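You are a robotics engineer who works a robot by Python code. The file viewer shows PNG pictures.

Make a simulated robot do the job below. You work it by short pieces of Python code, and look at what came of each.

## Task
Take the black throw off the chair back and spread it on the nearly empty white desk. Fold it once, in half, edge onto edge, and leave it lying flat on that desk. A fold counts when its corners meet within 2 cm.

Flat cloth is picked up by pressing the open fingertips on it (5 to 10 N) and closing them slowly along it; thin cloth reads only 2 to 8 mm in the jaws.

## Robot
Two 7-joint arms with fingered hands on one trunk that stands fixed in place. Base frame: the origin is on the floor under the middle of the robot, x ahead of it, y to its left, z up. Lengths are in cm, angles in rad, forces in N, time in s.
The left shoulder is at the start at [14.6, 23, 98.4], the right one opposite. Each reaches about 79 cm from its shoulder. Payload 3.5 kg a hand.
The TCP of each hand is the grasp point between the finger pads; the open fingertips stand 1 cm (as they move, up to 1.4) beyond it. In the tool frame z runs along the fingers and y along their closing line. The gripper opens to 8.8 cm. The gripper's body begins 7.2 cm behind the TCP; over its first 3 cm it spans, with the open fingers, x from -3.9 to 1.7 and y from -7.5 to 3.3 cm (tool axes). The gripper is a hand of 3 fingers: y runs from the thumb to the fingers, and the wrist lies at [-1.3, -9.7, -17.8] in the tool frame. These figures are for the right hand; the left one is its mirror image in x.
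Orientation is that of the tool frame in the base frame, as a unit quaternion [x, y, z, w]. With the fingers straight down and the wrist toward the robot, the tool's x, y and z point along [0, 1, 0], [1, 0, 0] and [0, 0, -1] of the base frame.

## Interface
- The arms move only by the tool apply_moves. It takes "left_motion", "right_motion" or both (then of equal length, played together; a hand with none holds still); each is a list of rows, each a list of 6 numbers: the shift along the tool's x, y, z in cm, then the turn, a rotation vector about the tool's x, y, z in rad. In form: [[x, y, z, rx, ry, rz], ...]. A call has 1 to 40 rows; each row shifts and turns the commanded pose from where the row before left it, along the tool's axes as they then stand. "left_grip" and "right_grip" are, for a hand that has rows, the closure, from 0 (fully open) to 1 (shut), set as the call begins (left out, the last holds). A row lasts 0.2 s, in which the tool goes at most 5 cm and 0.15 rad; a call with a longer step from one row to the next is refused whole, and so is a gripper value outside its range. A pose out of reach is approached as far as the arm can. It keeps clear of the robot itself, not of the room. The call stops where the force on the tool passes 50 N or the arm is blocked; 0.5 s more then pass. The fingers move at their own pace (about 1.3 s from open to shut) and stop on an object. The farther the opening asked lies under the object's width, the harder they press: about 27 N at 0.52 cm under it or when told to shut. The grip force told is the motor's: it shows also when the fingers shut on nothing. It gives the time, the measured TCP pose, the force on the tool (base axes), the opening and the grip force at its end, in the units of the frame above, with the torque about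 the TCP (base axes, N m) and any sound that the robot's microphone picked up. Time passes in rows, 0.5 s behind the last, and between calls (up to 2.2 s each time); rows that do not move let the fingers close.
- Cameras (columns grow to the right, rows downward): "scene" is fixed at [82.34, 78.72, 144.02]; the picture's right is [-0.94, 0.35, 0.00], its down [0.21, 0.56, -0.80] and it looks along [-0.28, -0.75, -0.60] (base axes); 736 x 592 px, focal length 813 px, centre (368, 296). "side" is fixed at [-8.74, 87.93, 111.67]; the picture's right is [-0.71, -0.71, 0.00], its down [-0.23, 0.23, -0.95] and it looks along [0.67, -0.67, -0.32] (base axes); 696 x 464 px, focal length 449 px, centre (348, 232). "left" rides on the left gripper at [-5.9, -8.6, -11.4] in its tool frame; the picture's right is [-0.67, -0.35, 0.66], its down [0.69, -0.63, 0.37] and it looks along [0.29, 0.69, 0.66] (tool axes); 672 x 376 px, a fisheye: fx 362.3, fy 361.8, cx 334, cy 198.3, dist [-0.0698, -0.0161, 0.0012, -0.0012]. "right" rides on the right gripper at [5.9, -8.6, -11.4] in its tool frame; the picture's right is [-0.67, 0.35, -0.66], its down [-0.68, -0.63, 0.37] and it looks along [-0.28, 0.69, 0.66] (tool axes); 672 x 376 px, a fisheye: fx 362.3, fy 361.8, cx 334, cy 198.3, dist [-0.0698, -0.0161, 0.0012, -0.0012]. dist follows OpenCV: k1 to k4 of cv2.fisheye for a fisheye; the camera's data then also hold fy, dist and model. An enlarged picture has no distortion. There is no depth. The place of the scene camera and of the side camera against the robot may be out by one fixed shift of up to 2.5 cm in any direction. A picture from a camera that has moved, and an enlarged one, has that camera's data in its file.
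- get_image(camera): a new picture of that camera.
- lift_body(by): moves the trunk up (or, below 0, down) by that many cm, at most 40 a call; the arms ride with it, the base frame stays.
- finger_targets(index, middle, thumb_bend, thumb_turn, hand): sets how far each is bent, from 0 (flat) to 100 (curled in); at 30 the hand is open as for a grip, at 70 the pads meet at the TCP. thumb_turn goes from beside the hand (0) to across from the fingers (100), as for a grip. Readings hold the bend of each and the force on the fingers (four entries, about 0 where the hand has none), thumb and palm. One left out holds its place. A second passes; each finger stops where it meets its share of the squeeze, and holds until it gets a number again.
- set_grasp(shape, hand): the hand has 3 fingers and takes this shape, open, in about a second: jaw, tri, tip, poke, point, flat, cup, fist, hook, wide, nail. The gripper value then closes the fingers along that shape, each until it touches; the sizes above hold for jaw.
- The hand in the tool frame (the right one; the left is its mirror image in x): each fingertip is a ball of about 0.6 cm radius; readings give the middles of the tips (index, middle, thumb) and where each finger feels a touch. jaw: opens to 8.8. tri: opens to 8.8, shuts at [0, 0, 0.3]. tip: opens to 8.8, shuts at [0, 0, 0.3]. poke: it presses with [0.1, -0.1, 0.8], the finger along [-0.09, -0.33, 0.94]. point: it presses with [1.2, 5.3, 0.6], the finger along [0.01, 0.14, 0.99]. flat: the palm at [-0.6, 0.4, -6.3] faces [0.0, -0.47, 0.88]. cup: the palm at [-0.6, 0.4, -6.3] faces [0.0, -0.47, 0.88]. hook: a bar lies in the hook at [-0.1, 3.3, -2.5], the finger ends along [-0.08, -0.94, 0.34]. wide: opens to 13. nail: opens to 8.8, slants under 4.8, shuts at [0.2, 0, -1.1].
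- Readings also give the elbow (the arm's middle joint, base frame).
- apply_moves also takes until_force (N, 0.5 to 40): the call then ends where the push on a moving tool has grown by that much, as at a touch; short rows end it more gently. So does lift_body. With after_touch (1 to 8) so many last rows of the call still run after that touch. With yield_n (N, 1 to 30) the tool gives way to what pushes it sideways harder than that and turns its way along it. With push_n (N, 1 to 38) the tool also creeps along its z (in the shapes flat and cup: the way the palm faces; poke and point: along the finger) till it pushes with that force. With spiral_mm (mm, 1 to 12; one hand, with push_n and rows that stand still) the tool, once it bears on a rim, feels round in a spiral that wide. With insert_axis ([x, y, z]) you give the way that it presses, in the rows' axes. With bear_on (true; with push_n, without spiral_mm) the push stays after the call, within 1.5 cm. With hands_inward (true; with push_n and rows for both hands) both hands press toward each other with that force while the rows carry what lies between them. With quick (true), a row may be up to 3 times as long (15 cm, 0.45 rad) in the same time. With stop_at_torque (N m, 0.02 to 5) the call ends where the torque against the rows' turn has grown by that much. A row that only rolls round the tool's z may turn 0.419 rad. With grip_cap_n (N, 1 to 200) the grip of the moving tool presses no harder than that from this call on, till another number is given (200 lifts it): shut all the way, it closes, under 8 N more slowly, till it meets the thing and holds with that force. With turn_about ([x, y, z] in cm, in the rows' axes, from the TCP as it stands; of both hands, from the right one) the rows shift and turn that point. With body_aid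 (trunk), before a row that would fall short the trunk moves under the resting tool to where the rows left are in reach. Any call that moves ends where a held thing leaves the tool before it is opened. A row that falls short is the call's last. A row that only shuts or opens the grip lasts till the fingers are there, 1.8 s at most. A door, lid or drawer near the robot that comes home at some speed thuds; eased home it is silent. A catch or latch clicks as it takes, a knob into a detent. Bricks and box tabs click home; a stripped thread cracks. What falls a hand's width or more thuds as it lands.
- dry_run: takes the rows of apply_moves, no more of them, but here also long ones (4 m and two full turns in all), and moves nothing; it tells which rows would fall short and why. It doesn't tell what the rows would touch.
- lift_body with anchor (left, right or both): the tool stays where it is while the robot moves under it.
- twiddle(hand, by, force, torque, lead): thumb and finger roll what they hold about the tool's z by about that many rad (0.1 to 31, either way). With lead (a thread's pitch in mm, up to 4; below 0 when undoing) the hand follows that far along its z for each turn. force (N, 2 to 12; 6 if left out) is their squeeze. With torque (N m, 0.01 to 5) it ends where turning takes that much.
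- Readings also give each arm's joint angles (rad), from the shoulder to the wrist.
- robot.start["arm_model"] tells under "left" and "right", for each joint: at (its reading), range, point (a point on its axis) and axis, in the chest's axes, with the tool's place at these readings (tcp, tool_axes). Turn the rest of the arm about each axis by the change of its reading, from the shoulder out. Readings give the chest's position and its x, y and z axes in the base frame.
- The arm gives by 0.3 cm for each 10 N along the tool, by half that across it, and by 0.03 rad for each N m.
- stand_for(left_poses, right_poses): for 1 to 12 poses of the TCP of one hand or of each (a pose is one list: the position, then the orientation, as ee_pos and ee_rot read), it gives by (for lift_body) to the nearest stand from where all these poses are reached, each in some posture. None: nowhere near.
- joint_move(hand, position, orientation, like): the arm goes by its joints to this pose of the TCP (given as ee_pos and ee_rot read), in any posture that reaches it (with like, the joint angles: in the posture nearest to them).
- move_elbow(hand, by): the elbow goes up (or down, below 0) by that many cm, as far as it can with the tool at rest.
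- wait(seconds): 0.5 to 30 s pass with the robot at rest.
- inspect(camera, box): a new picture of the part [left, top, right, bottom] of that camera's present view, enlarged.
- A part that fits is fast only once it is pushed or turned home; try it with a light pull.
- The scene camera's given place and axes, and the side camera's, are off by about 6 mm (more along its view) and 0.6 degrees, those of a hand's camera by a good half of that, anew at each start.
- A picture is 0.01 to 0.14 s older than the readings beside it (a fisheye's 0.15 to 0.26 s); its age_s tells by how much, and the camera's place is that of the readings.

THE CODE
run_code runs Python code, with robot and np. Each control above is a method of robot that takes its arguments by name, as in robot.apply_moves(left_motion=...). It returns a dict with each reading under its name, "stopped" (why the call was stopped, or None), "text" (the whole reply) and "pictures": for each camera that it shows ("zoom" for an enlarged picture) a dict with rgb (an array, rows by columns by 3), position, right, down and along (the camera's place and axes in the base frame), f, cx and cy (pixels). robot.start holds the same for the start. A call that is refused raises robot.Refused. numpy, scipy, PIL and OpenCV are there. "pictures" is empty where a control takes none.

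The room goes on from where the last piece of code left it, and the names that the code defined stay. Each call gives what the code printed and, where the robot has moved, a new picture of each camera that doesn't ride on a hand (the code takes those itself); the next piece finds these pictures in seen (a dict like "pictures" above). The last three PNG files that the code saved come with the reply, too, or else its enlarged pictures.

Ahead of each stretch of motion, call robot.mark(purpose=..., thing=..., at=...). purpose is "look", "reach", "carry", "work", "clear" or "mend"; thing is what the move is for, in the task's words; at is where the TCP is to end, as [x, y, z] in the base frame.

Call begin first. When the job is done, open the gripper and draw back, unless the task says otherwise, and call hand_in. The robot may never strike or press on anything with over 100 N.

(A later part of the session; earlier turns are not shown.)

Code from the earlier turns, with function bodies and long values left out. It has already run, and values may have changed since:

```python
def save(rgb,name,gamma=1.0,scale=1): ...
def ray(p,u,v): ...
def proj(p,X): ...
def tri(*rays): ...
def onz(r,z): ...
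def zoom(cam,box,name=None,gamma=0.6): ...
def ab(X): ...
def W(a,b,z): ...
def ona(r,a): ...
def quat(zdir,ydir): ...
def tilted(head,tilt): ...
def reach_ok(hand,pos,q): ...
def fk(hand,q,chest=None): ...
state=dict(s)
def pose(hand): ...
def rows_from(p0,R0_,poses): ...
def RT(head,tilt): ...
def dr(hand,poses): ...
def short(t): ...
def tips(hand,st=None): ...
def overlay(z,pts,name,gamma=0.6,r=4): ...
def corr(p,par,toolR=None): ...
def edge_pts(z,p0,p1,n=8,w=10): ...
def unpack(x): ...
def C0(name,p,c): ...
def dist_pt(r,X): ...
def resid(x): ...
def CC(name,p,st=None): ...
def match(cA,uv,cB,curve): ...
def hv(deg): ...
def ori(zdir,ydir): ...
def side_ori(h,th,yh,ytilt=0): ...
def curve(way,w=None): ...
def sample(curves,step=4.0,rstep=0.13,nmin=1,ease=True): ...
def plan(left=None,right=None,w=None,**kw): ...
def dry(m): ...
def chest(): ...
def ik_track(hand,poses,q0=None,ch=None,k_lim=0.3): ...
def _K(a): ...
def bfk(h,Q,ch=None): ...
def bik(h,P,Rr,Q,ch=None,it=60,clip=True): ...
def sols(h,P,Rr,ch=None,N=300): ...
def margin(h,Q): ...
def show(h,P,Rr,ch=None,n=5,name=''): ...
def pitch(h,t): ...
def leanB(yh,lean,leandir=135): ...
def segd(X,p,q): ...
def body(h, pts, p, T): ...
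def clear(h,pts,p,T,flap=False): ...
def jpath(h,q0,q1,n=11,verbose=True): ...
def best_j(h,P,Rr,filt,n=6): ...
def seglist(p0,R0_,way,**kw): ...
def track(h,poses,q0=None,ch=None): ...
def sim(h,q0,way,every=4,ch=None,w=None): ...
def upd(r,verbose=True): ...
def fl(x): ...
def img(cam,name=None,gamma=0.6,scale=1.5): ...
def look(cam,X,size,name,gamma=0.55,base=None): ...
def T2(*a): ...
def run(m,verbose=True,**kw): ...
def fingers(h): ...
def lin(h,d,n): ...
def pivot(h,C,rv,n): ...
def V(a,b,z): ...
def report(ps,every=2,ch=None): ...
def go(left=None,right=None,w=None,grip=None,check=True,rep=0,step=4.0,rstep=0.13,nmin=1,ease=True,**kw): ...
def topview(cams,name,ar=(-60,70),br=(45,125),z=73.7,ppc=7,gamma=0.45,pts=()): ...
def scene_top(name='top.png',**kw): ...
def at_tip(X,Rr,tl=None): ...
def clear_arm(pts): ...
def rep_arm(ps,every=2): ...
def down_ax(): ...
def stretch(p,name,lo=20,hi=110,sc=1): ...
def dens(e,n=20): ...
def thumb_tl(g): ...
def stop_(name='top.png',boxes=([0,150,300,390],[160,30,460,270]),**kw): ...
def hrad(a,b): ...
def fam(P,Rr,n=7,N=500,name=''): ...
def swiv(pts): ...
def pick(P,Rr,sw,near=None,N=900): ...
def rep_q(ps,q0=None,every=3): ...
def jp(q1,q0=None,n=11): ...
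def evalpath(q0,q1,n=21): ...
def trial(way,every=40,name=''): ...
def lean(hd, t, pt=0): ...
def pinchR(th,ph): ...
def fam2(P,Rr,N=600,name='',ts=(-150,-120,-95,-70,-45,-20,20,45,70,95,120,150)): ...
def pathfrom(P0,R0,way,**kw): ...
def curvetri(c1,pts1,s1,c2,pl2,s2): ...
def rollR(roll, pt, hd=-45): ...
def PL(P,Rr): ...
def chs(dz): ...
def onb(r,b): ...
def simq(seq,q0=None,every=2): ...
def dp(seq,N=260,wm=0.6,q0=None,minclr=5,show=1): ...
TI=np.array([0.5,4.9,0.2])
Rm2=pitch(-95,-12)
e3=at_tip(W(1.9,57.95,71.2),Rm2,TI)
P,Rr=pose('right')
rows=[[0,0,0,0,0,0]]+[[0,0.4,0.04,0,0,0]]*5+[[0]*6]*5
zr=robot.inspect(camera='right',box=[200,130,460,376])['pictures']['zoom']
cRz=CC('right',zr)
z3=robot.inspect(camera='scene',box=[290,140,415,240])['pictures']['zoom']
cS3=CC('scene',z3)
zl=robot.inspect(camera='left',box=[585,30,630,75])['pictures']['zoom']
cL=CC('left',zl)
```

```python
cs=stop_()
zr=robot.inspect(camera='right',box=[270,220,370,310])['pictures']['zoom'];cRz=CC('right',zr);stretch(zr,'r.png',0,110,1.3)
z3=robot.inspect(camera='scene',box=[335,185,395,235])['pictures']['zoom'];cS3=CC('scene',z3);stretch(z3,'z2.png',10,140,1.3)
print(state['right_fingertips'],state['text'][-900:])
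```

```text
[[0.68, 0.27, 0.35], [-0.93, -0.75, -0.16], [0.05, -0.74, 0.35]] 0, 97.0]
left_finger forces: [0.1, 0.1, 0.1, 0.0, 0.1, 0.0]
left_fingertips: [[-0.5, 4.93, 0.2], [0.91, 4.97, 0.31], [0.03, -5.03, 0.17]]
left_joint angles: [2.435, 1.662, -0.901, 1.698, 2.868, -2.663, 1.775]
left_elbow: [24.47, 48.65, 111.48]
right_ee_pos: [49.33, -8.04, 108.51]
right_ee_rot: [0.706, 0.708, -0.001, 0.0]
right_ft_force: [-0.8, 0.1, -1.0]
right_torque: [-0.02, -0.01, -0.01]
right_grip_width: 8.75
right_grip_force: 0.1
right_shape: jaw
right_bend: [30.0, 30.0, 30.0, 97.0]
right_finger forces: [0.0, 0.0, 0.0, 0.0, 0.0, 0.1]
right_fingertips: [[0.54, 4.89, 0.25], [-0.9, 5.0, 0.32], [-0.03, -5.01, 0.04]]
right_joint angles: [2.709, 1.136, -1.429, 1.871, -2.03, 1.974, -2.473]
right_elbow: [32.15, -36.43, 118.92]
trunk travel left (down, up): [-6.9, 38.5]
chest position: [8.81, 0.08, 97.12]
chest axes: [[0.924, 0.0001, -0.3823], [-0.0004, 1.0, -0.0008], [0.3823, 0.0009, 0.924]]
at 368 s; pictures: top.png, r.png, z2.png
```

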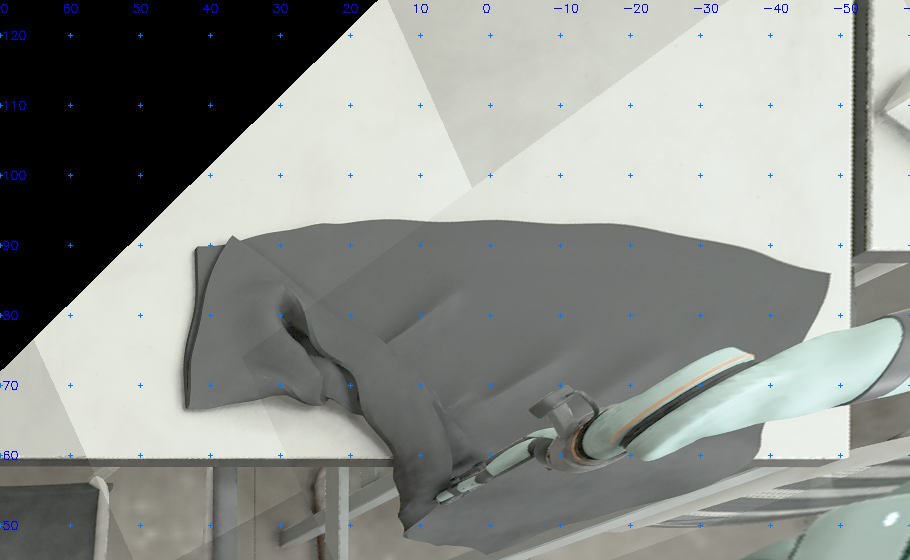

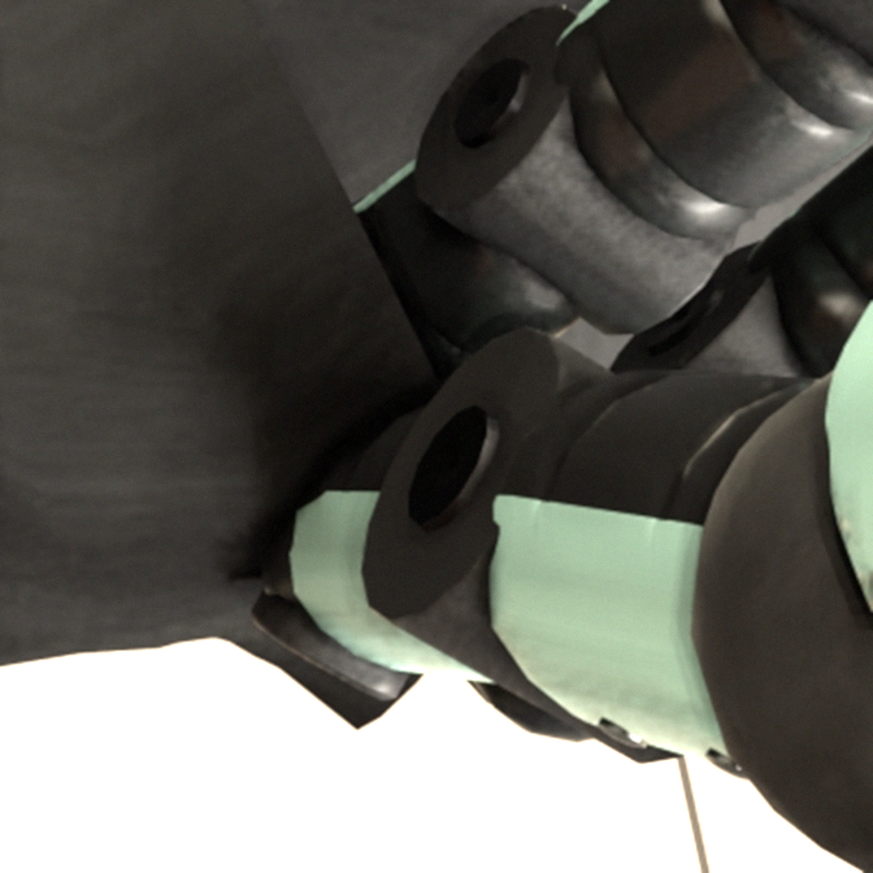

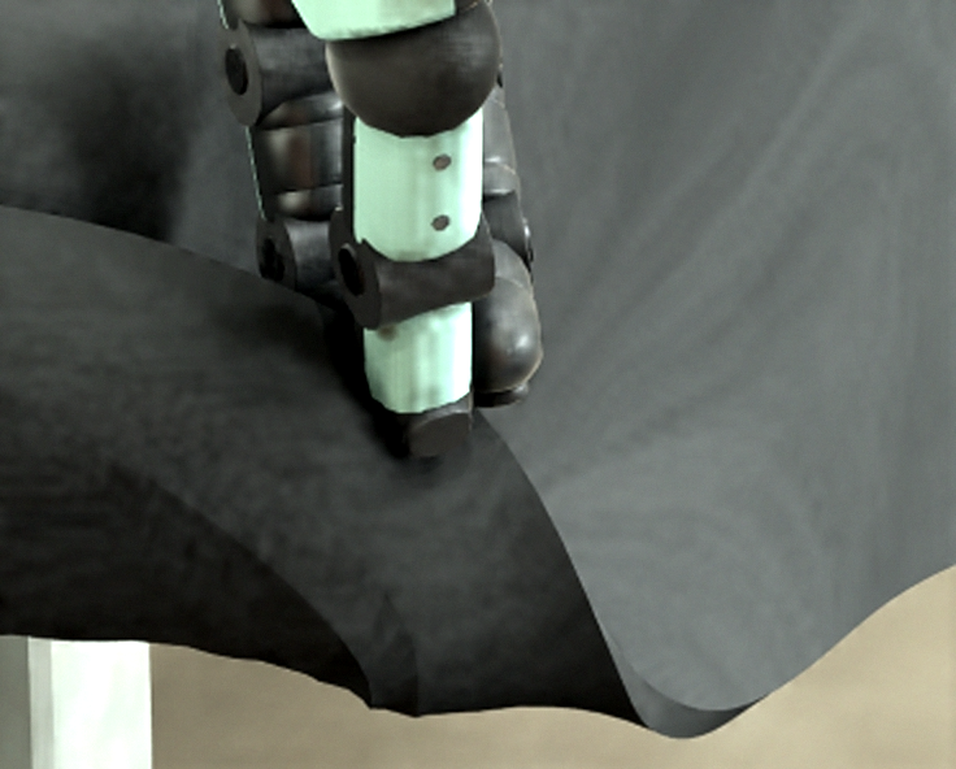

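```python
for way in ([(W(3.5,56.5,79),pitch(-92,-14)),(W(1,66,91),pitch(-75,-8)),(W(-4,80,92),pitch(-55,5)),(W(-8.5,93,81),pitch(-42,15))],
            [(W(3.5,56.5,79),pitch(-95,-14)),(W(1,66,90),pitch(-88,-4)),(W(-4,80,91),pitch(-68,10)),(W(-8.5,93,81),pitch(-50,15))]):
    m,ps=plan(right=way,step=3);dry(m);rep_q(ps,every=2)
```

```text
24 rows: ['every row is in reach']
1 [ 3.7 55.9 75.1] el [-17.  45. 109.] sw45 [ 0.79  2.48 -0.3   2.42  2.34 -1.54  2.86] e0.0 desk 17.3 chair 22.6
3 [ 3.5 56.5 78.9] el [-19.  43. 109.] sw46 [ 0.92  2.53 -0.35  2.36  2.47 -1.61  2.72] e0.0 desk 20.7 chair 24.7
5 [ 3.1 58.1 83.3] el [-20.  41. 110.] sw48 [ 1.    2.56 -0.35  2.26  2.55 -1.72  2.56] e0.0 desk 24.5 chair 27.7
7 [ 2.3 61.4 87.9] el [-20.  41. 109.] sw52 [ 1.03  2.55 -0.33  2.09  2.58 -1.84  2.39] e0.0 desk 28.5 chair 31.5
9 [ 1.2 65.5 90.9] el [-20.  43. 108.] sw59 [ 1.04  2.48 -0.32  1.93  2.52 -1.92  2.22] e0.0 desk 28.0 chair 34.5
11 [-0.4 70.2 91.5] el [-22.  46. 105.] sw69 [ 1.14  2.35 -0.38  1.84  2.33 -1.93  2.04] e0.0 desk 26.1 chair 34.9
13 [-2.5 75.7 91.9] el [-22.  48. 102.] sw78 [ 1.29  2.23 -0.51  1.72  2.11 -1.86  1.78] e0.0 desk 24.2 chair 35.1
15 [-4.2 80.6 92. ] el [-22.  49. 100.] sw82 [ 1.41  2.17 -0.64  1.6   1.93 -1.69  1.5 ] e0.0 desk 22.8 chair 35.2
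17 [-5.6 84.6 90.5] el [-22.  50.  99.] sw82 [ 1.45  2.13 -0.76  1.49  1.82 -1.48  1.3 ] e0.0 desk 21.8 chair 35.2
19 [-6.8 88.  87.6] el [-22.  51.  99.] sw78 [ 1.45  2.11 -0.88  1.42  1.74 -1.23  1.13] e0.0 desk 21.0 chair 35.2
21 [-7.8 90.8 84.2] el [-22.  52.  98.] sw73 [ 1.42  2.08 -0.99  1.35  1.69 -1.    1.  ] e0.0 desk 19.3 chair 35.1
23 [-8.5 93.  81. ] el [-21.  52.  97.] sw69 [ 1.4   2.03 -1.08  1.28  1.66 -0.81  0.89] e0.0 desk 16.7 chair 35.1
24 rows: ['every row is in reach']
1 [ 3.7 55.9 75.1] el [-17.  45. 109.] sw44 [ 0.77  2.48 -0.29  2.41  2.35 -1.54  2.88] e0.0 desk 17.2 chair 22.5
3 [ 3.5 56.5 78.8] el [-18.  43. 110.] sw45 [ 0.89  2.54 -0.33  2.35  2.49 -1.61  2.76] e0.0 desk 20.5 chair 24.5
5 [ 3.1 58.1 82.9] el [-18.  42. 110.] sw46 [ 0.94  2.57 -0.31  2.25  2.57 -1.74  2.69] e0.1 desk 24.0 chair 27.1
7 [ 2.2 61.4 87.2] el [-18.  42. 110.] sw48 [ 0.94  2.57 -0.28  2.09  2.6  -1.88  2.59] e0.0 desk 27.5 chair 30.4
9 [ 1.1 65.6 89.9] el [-18.  43. 109.] sw51 [ 0.9   2.52 -0.25  1.93  2.54 -1.96  2.48] e0.0 desk 28.6 chair 33.0
11 [-0.4 70.3 90.5] el [-20.  46. 107.] sw60 [ 0.95  2.4  -0.28  1.86  2.33 -1.98  2.33] e0.0 desk 26.8 chair 34.4
13 [-2.4 75.7 90.9] el [-21.  48. 103.] sw71 [ 1.08  2.25 -0.37  1.77  2.08 -1.95  2.12] e0.0 desk 24.7 chair 34.9
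15 [-4.2 80.5 91. ] el [-22.  50. 101.] sw77 [ 1.22  2.17 -0.51  1.67  1.85 -1.8   1.86] e0.0 desk 23.0 chair 35.1
17 [-5.6 84.5 89.7] el [-22.  50. 100.] sw78 [ 1.28  2.13 -0.64  1.56  1.73 -1.59  1.62] e0.0 desk 22.0 chair 35.1
19 [-6.8 87.9 87. ] el [-21.  51.  99.] sw75 [ 1.29  2.1  -0.76  1.47  1.64 -1.34  1.44] e0.0 desk 21.0 chair 35.1
21 [-7.7 90.8 83.9] el [-21.  52.  98.] sw72 [ 1.28  2.06 -0.85  1.38  1.58 -1.12  1.29] e0.0 desk 19.2 chair 35.1
23 [-8.5 93.  81. ] el [-20.  53.  97.] sw69 [ 1.26  2.01 -0.92  1.3   1.55 -0.94  1.16] e0.0 desk 16.7 chair 35.1
at 368 s; pictures: scene, side
```

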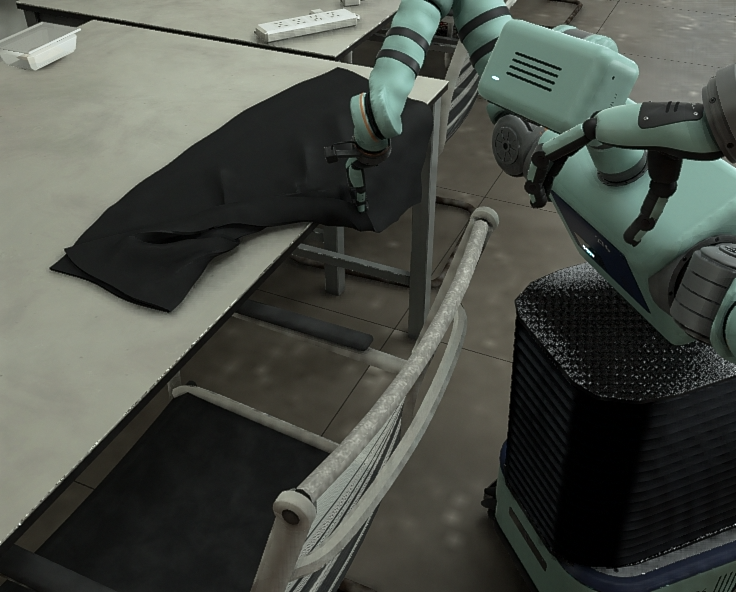

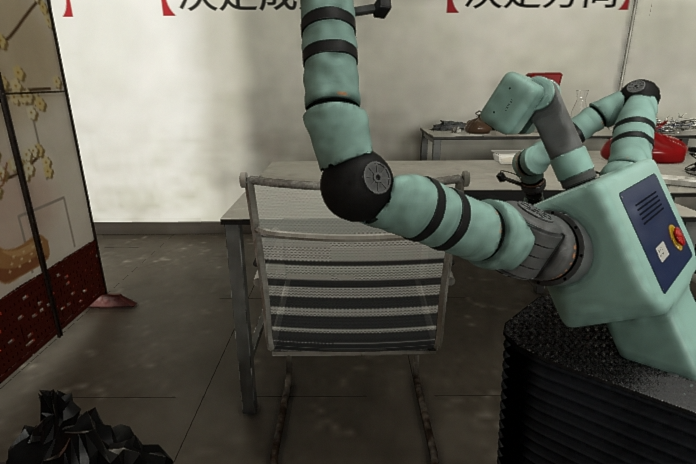

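```python
robot.mark(purpose="work",thing="near edge of the black throw (fold)",at=fl(W(-9,93.5,76)))
r=go(right=[(W(3.5,56.5,79),pitch(-95,-14)),(W(1,66,90),pitch(-88,-4))],step=2.0);fingers('right')
z=robot.inspect(camera='scene',box=[40,40,450,330])['pictures']['zoom'];cS=CC('scene',z);stretch(z,'z1.png',0,110,1.5)
p=robot.get_image(camera='right')['pictures']['right']; stretch(p,'r.png',0,110,1.6);cR=CC('right',p)
```

```text
stopped: None t 371.5
left [ 58.4  10.6 112.2] F [-0.2, -0.1, 0.0] w 6.29 gf 0.0 q [ 2.46  1.71 -0.69  1.44  2.86 -2.22  0.77] elb [ 54.7 -14.8 100.4]
right [ 0.9 65.9 89.9] F [0.4, 0.3, 0.2] w 0.0 gf 26.6 q [ 0.98  2.44 -0.25  1.93  2.55 -2.09  2.55] elb [-19.5  44.1 107.7]
["right joints allow a turn about the tool's z of: [0.349, -2.269]"]
right tips [array([ 1.2, 66.5, 89.6]), array([ 0.7, 64.7, 90.2]), array([ 1.5, 65.4, 89.6])] ff [0.1, 0.0, 0.0, 0.0, 0.0, 0.0] bend [70.0, 75.0, 69.0, 100.0]
at 372 s; pictures: scene, side, z1.png, r.png
```

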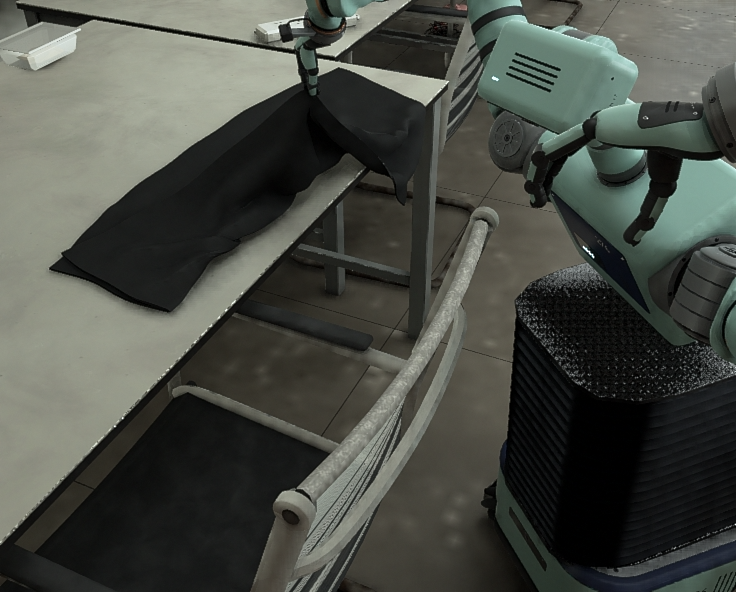

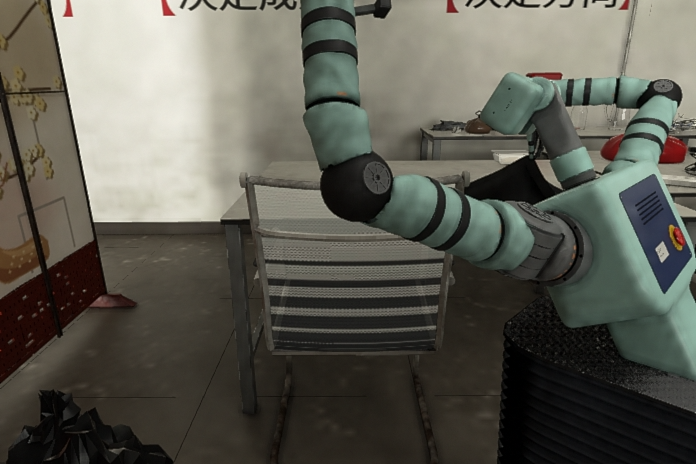

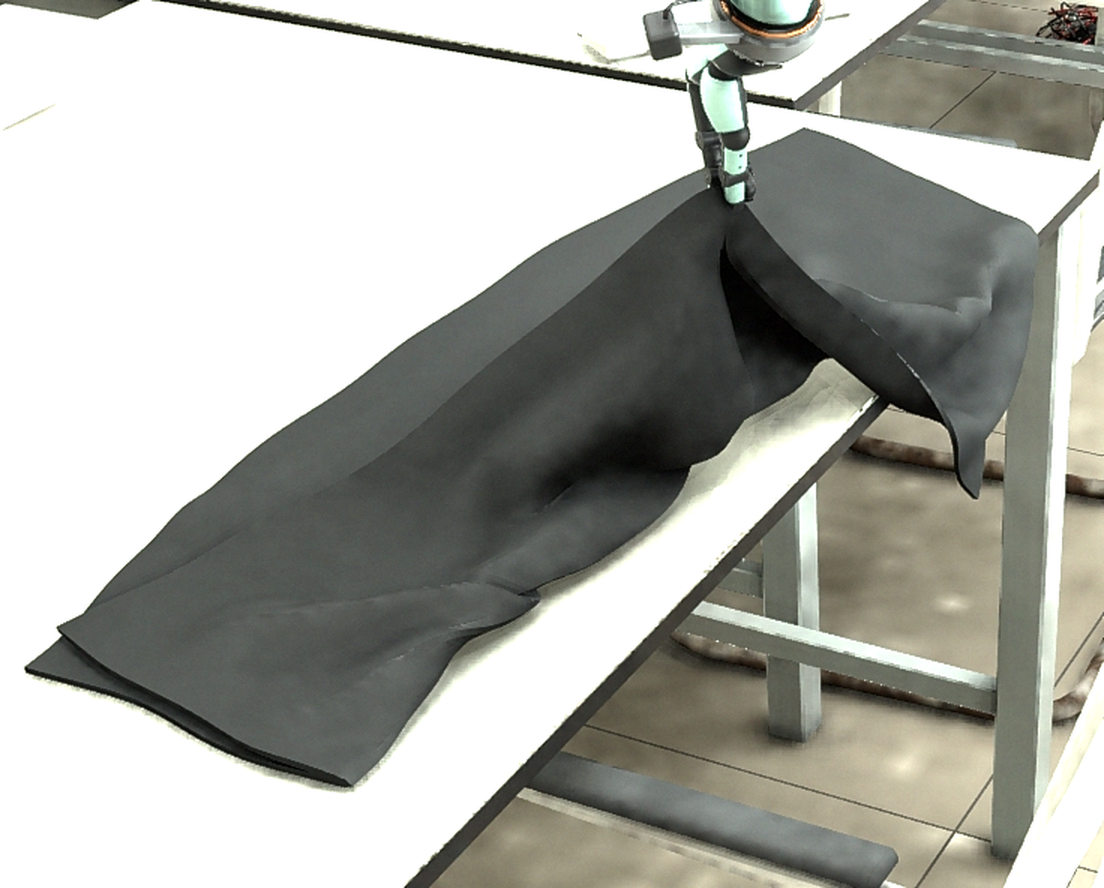

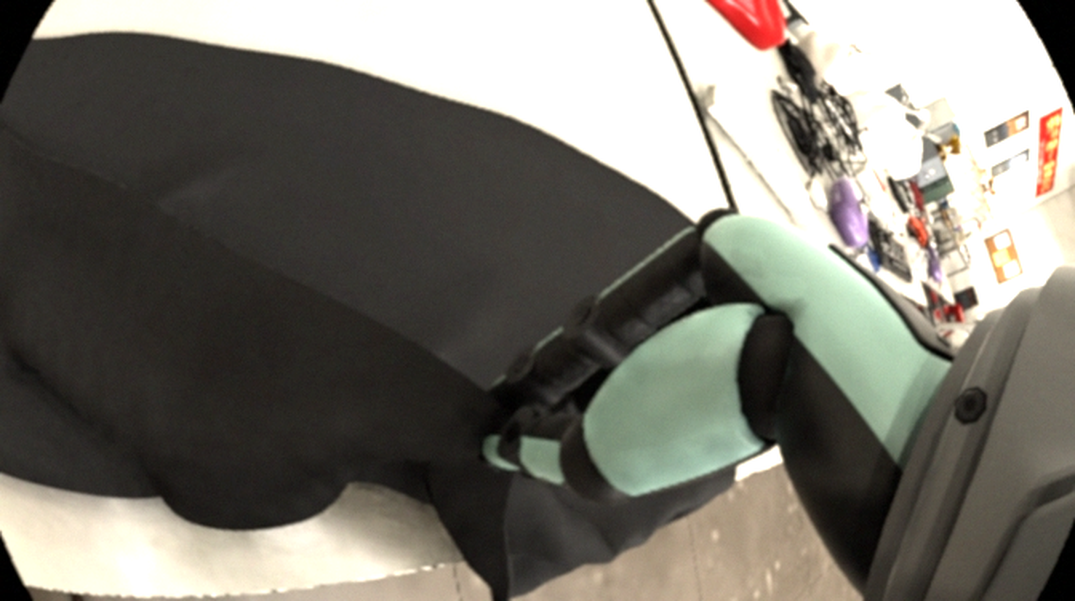

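```python
r=go(right=[(W(-4.5,80,91),pitch(-68,8)),(W(-8.5,91,86),pitch(-55,13)),(W(-10,94,79),pitch(-48,15))],step=2.0);fingers('right')
cs=stop_()
z=robot.inspect(camera='scene',box=[40,40,450,330])['pictures']['zoom'];cS=CC('scene',z);stretch(z,'z1.png',0,110,1.5)
p=robot.get_image(camera='right')['pictures']['right']; stretch(p,'r.png',0,110,1.6);cR=CC('right',p)
```

```text
stopped: None t 377.7
left [ 58.3  10.8 112.1] F [0.6, -0.1, 0.1] w 6.29 gf 0.1 q [ 2.45  1.72 -0.68  1.44  2.86 -2.21  0.77] elb [ 54.7 -14.7 100.1]
right [-10.   94.3  79. ] F [0.0, 0.7, -1.0] w 0.0 gf 27.1 q [ 1.2   2.   -0.95  1.23  1.6  -0.8   1.03] elb [-20.4  53.   96.6]
["right joints allow a turn about the tool's z of: [1.396, -0.175]"]
right tips [array([-9.3, 94.7, 78.8]), array([-10.8,  93.5,  79. ]), array([-9.9, 93.7, 78.5])] ff [0.1, 0.0, 0.1, 0.0, 0.0, 0.0] bend [70.0, 75.0, 70.0, 100.0]
at 378 s; pictures: scene, side, top.png, z1.png, r.png
```

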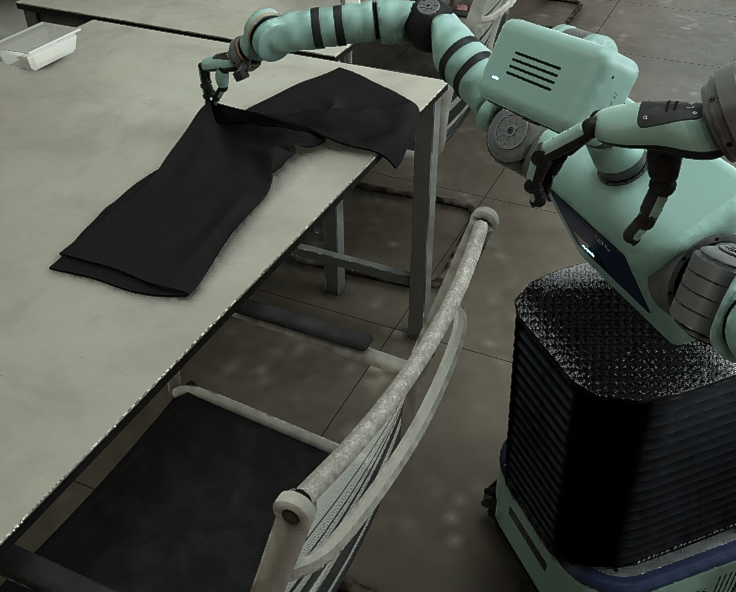

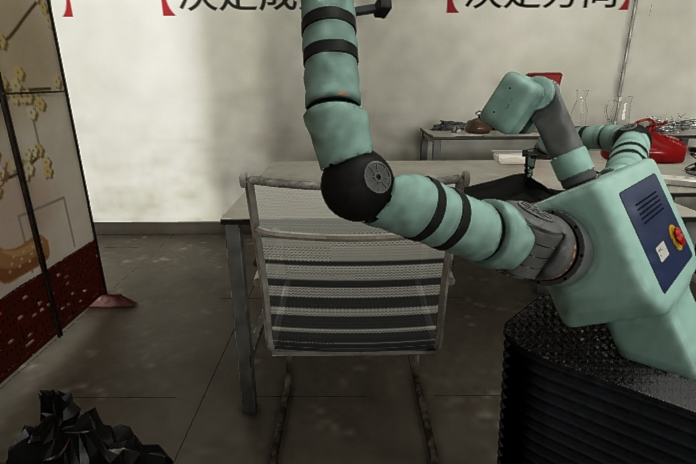

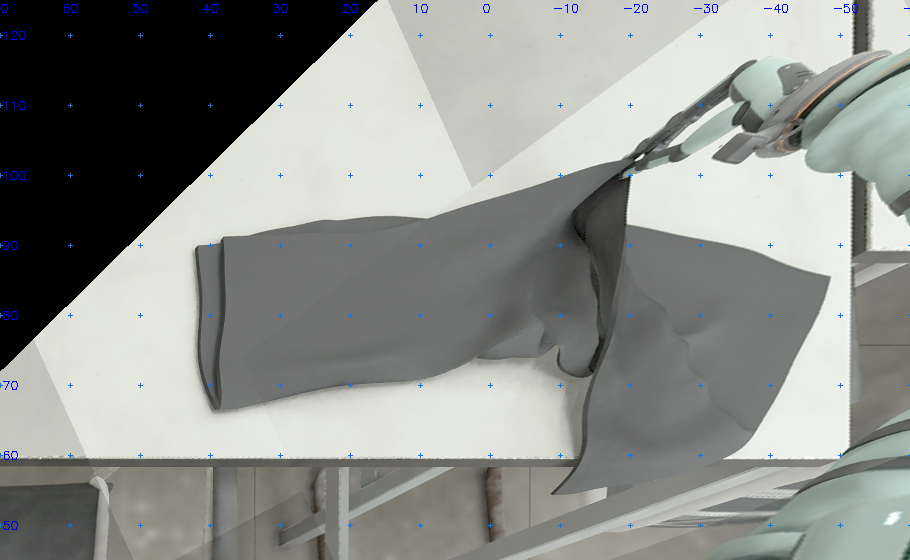

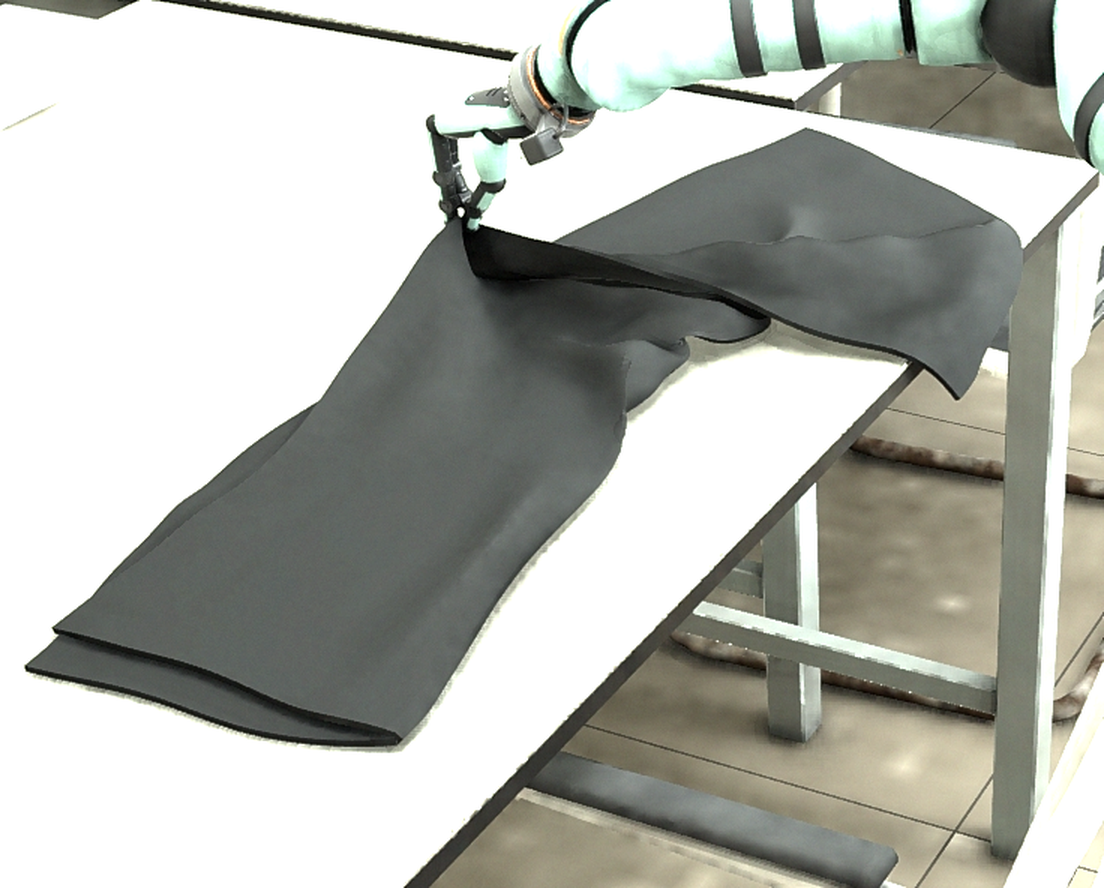

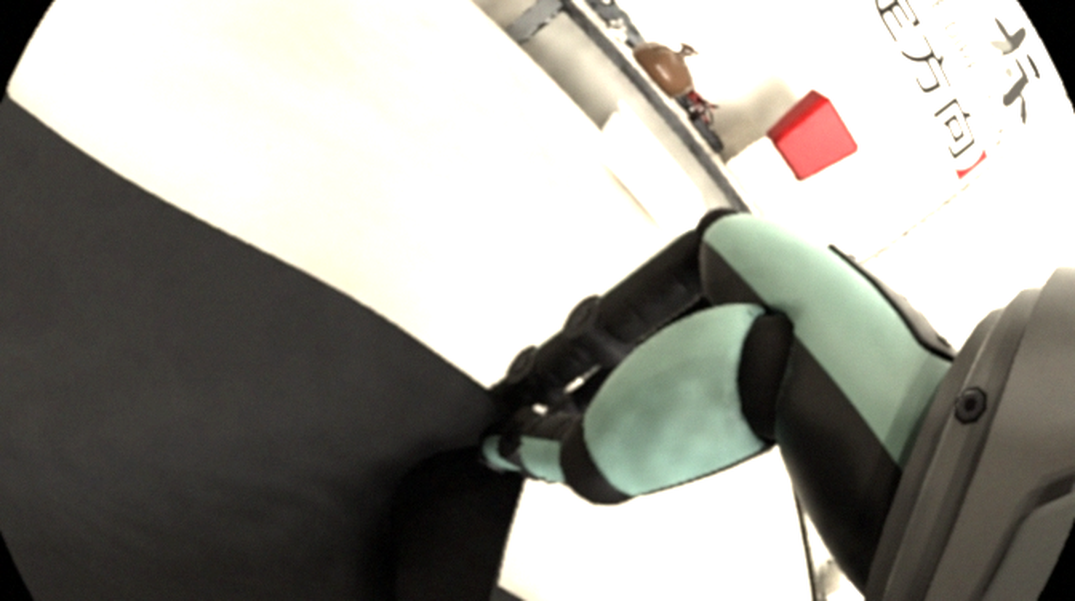

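```python
robot.mark(purpose="work",thing="near edge of the black throw (fold)",at=fl(W(-7,94.3,75.4)))
r=go(right=[(W(-8,95.3,77),pitch(-45,15)),(W(-7,94.3,75.4),pitch(-43,13))],step=1.0);fingers('right')
robot.mark(purpose="clear",thing="near edge of the black throw",at=fl(W(-7,94,83)))
r=run({'right_motion':lin('right',[0,0,0.3],2)+lin('right',[0,0,2.5],4)},right_grip=0.45);fingers('right')
cs=stop_()
z=robot.inspect(camera='scene',box=[40,40,450,330])['pictures']['zoom'];cS=CC('scene',z);stretch(z,'z1.png',0,110,1.5)
p=robot.get_image(camera='right')['pictures']['right']; stretch(p,'r.png',0,110,1.6);cR=CC('right',p)
```

```text
stopped: None t 379.4
left [ 58.3  10.8 112.1] F [-1.2, -0.3, -0.1] w 6.29 gf 0.1 q [ 2.45  1.72 -0.68  1.44  2.86 -2.21  0.77] elb [ 54.7 -14.7 100.1]
right [-7.  94.1 75.4] F [-0.4, -0.5, 2.6] w 0.0 gf 27.0 q [ 1.18  1.94 -0.94  1.24  1.59 -0.76  0.98] elb [-19.7  54.1  94.6]
["right joints allow a turn about the tool's z of: [1.396, -0.175]"]
right tips [array([-6.4, 94.5, 75.1]), array([-8. , 93.3, 75.4]), array([-7.1, 93.5, 75.2])] ff [0.0, 0.1, 0.1, 0.0, 0.0, 0.0] bend [69.0, 75.0, 70.0, 100.0]
stopped: None t 381.0
left [ 58.3  10.8 112.1] F [0.1, 0.2, 0.6] w 6.29 gf 0.0 q [ 2.45  1.72 -0.68  1.44  2.86 -2.21  0.77] elb [ 54.7 -14.7 100.1]
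right [-6.8 94.2 78.2] F [-0.2, 0.4, -0.4] w 5.08 gf 0.0 q [ 1.22  1.94 -0.9   1.21  1.66 -0.84  0.91] elb [-19.9  53.8  95.4]
["right joints allow a turn about the tool's z of: [1.396, -1.047]"]
right tips [array([-6.2, 97.6, 78.7]), array([-7.7, 97.5, 78.7]), array([-7. , 91.2, 77.3])] ff [0.0, 0.0, 0.0, 0.1, 0.0, 0.0] bend [45.0, 46.0, 48.0, 100.0]
at 382 s; pictures: scene, side, top.png, z1.png, r.png
```

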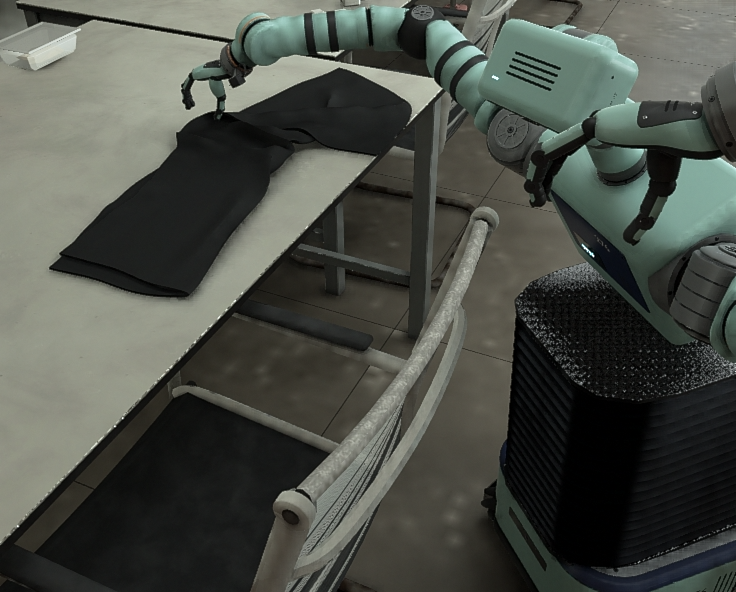

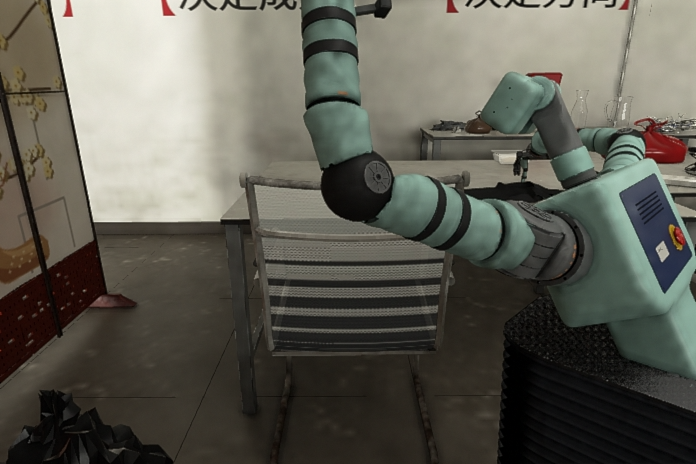

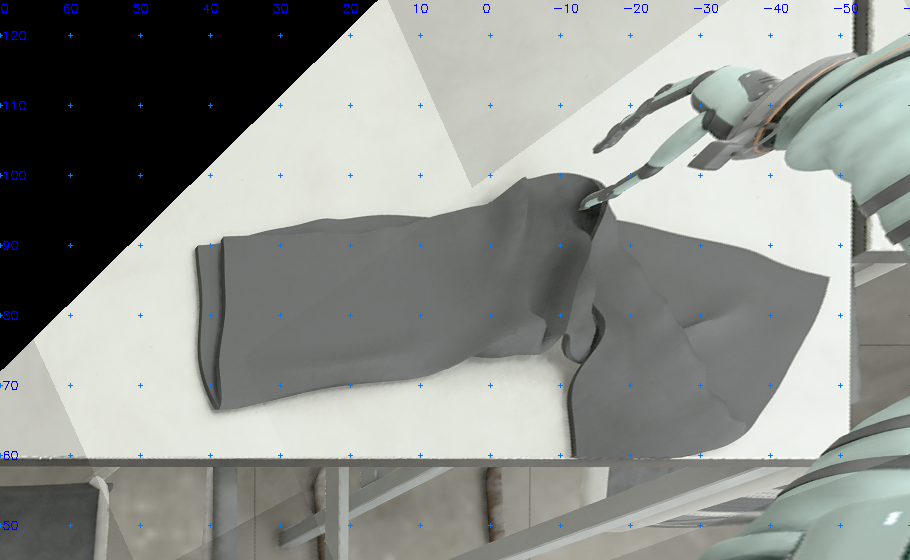

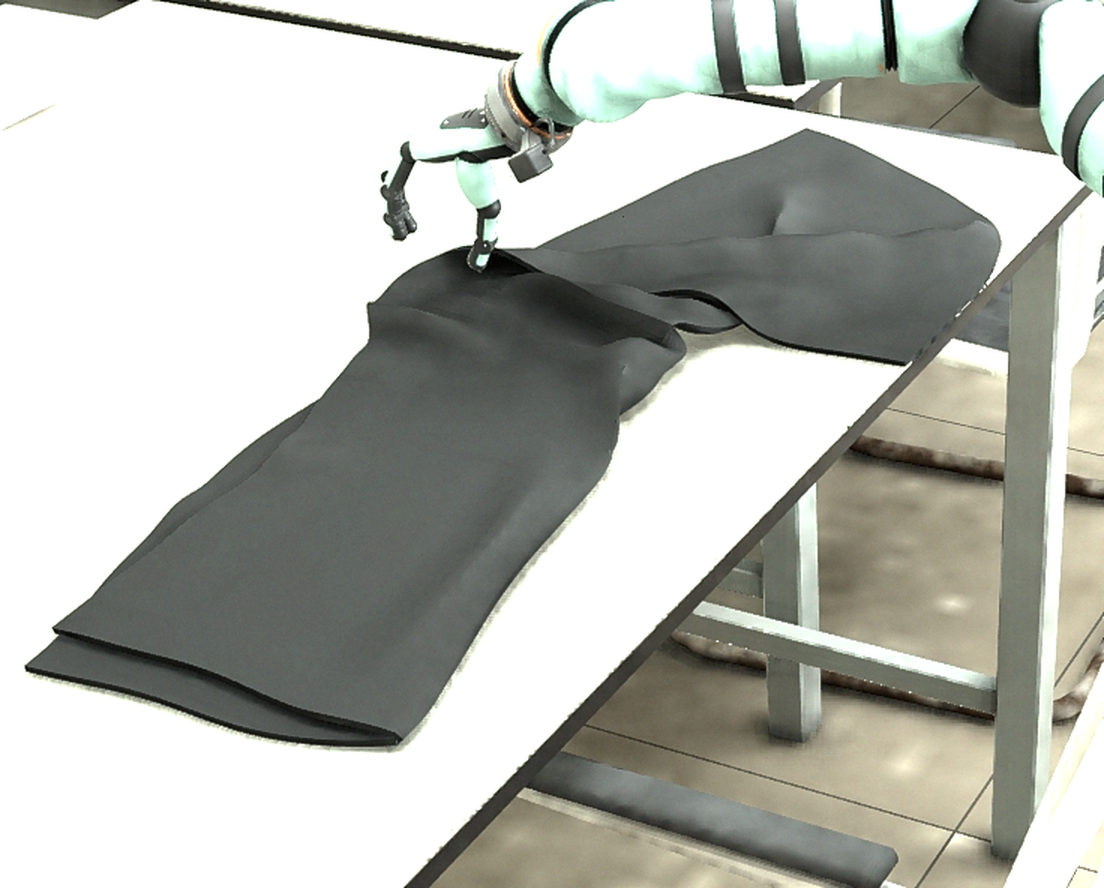

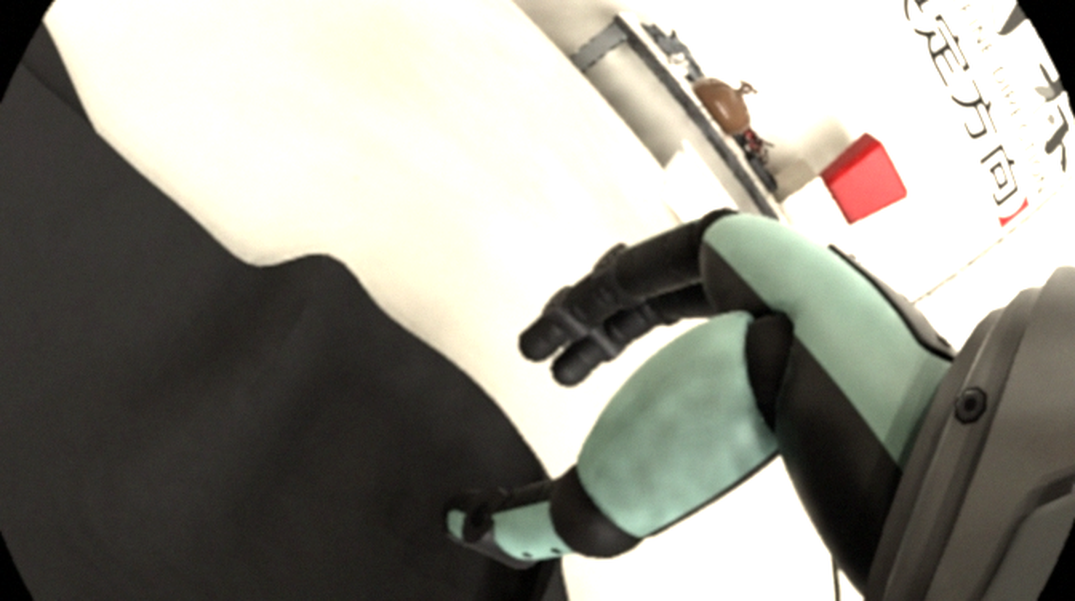

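```python
z=robot.inspect(camera='scene',box=[220,50,440,190])['pictures']['zoom'];cS=CC('scene',z);stretch(z,'z1.png',0,110,1.5)
for hd,pt_,ta,tb in [(-135,0,-38.8,70.8),(-125,0,-38.8,70.8),(-145,0,-38.8,70.8),(-135,0,-40.5,74)]:
    Rr=pitch(hd,pt_)
    m,ps=plan(right=[(W(-14,88,84),pitch(-65,10)),(W(ta+3,tb+3,82),pitch(hd+8,pt_)),(W(ta,tb,75),Rr),(W(-46,73,76),pitch(hd+25,0))],step=4)
    print(hd,pt_,ta,tb);dry(m);rep_q(ps,every=4)
```

```text
-135 0 -38.8 70.8
24 rows: ['every row is in reach']
3 [-12.   89.6  83.3] el [-22.  50. 100.] sw65 [ 1.2   2.14 -0.89  1.37  1.69 -1.1   1.29] e0.0 desk 20.0 chair 35.3
7 [-19.4  84.3  83.9] el [-22.  46. 104.] sw54 [ 1.14  2.35 -1.01  1.5   1.82 -1.21  1.62] e0.0 desk 21.2 chair 35.2
11 [-28.6  78.9  83.3] el [-22.  44. 106.] sw44 [ 1.09  2.47 -1.19  1.47  2.02 -1.3   1.83] e0.0 desk 21.4 chair 35.1
15 [-36.1  73.5  81.8] el [-22.  43. 106.] sw35 [ 1.04  2.49 -1.37  1.38  2.24 -1.4   1.99] e0.0 desk 20.5 chair 35.1
19 [-40.6  70.3  75. ] el [-24.  43. 105.] sw28 [ 1.13  2.49 -1.66  1.49  2.09 -1.09  1.93] e0.0 desk 13.8 chair 35.4
23 [-46.  73.  76.] el [-26.  43. 102.] sw36 [ 1.4   2.44 -1.85  1.22  2.1  -0.95  1.38] e0.0 desk 14.8 chair 36.0
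-125 0 -38.8 70.8
22 rows: ['every row is in reach']
3 [-12.   89.6  83.4] el [-22.  51. 100.] sw65 [ 1.2   2.14 -0.89  1.37  1.69 -1.11  1.29] e0.0 desk 20.1 chair 35.3
7 [-20.7  83.5  83.8] el [-23.  46. 104.] sw52 [ 1.15  2.38 -1.06  1.51  1.85 -1.19  1.6 ] e0.0 desk 21.3 chair 35.2
11 [-31.9  76.9  82.9] el [-23.  42. 106.] sw42 [ 1.14  2.52 -1.31  1.48  2.05 -1.23  1.74] e0.0 desk 21.2 chair 35.2
15 [-38.5  71.1  75.4] el [-24.  43. 106.] sw30 [ 1.11  2.5  -1.59  1.53  2.06 -1.11  1.95] e0.0 desk 14.2 chair 35.3
19 [-43.4  71.3  75.3] el [-26.  41. 104.] sw35 [ 1.35  2.53 -1.81  1.42  1.99 -0.89  1.47] e0.0 desk 14.1 chair 35.8
21 [-46.  73.  76.] el [-28.  41. 101.] sw41 [ 1.52  2.49 -1.89  1.24  2.07 -0.88  1.16] e0.0 desk 14.8 chair 36.2
-145 0 -38.8 70.8
25 rows: ['every row is in reach']
3 [-12.2  89.5  83.4] el [-22.  50. 100.] sw65 [ 1.2   2.15 -0.89  1.38  1.7  -1.1   1.29] e0.0 desk 20.1 chair 35.3
7 [-19.1  84.4  83.9] el [-22.  47. 104.] sw54 [ 1.13  2.34 -0.99  1.49  1.82 -1.24  1.66] e0.0 desk 21.2 chair 35.2
11 [-27.2  79.8  83.5] el [-22.  45. 106.] sw44 [ 1.05  2.43 -1.12  1.45  2.02 -1.37  1.91] e0.0 desk 21.4 chair 35.1
15 [-34.4  75.1  82.4] el [-22.  45. 106.] sw35 [ 0.98  2.44 -1.27  1.32  2.27 -1.51  2.11] e0.0 desk 21.0 chair 35.0
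19 [-39.3  70.5  75. ] el [-22.  45. 105.] sw26 [ 1.    2.42 -1.55  1.41  2.26 -1.31  2.2 ] e0.0 desk 13.8 chair 35.3
23 [-44.7  72.1  75.6] el [-25.  44. 103.] sw29 [ 1.22  2.41 -1.77  1.27  2.16 -1.06  1.7 ] e0.0 desk 14.4 chair 35.7
24 [-46.  73.  76.] el [-25.  44. 102.] sw31 [ 1.29  2.39 -1.81  1.18  2.17 -1.04  1.56] e0.0 desk 14.8 chair 35.8
-135 0 -40.5 74
24 rows: ['every row is in reach']
3 [-12.   89.6  83.3] el [-22.  50. 100.] sw65 [ 1.2   2.14 -0.89  1.37  1.7  -1.09  1.29] e0.0 desk 20.0 chair 35.3
7 [-19.6  84.8  83.9] el [-22.  47. 103.] sw54 [ 1.14  2.33 -1.    1.46  1.82 -1.21  1.61] e0.0 desk 21.2 chair 35.2
11 [-29.8  81.2  83.3] el [-22.  46. 104.] sw45 [ 1.09  2.38 -1.18  1.33  2.03 -1.32  1.76] e0.0 desk 21.4 chair 35.2
15 [-37.8  76.7  81.8] el [-22.  46. 104.] sw37 [ 1.05  2.36 -1.36  1.15  2.26 -1.46  1.91] e0.0 desk 20.5 chair 35.3
19 [-42.2  73.   75. ] el [-24.  45. 103.] sw27 [ 1.12  2.39 -1.67  1.31  2.17 -1.1   1.83] e0.0 desk 13.8 chair 35.6
23 [-46.  73.  76.] el [-26.  43. 102.] sw33 [ 1.34  2.44 -1.85  1.22  2.14 -0.91  1.36] e0.0 desk 14.8 chair 35.9
at 382 s; pictures: scene, side, z1.png
```

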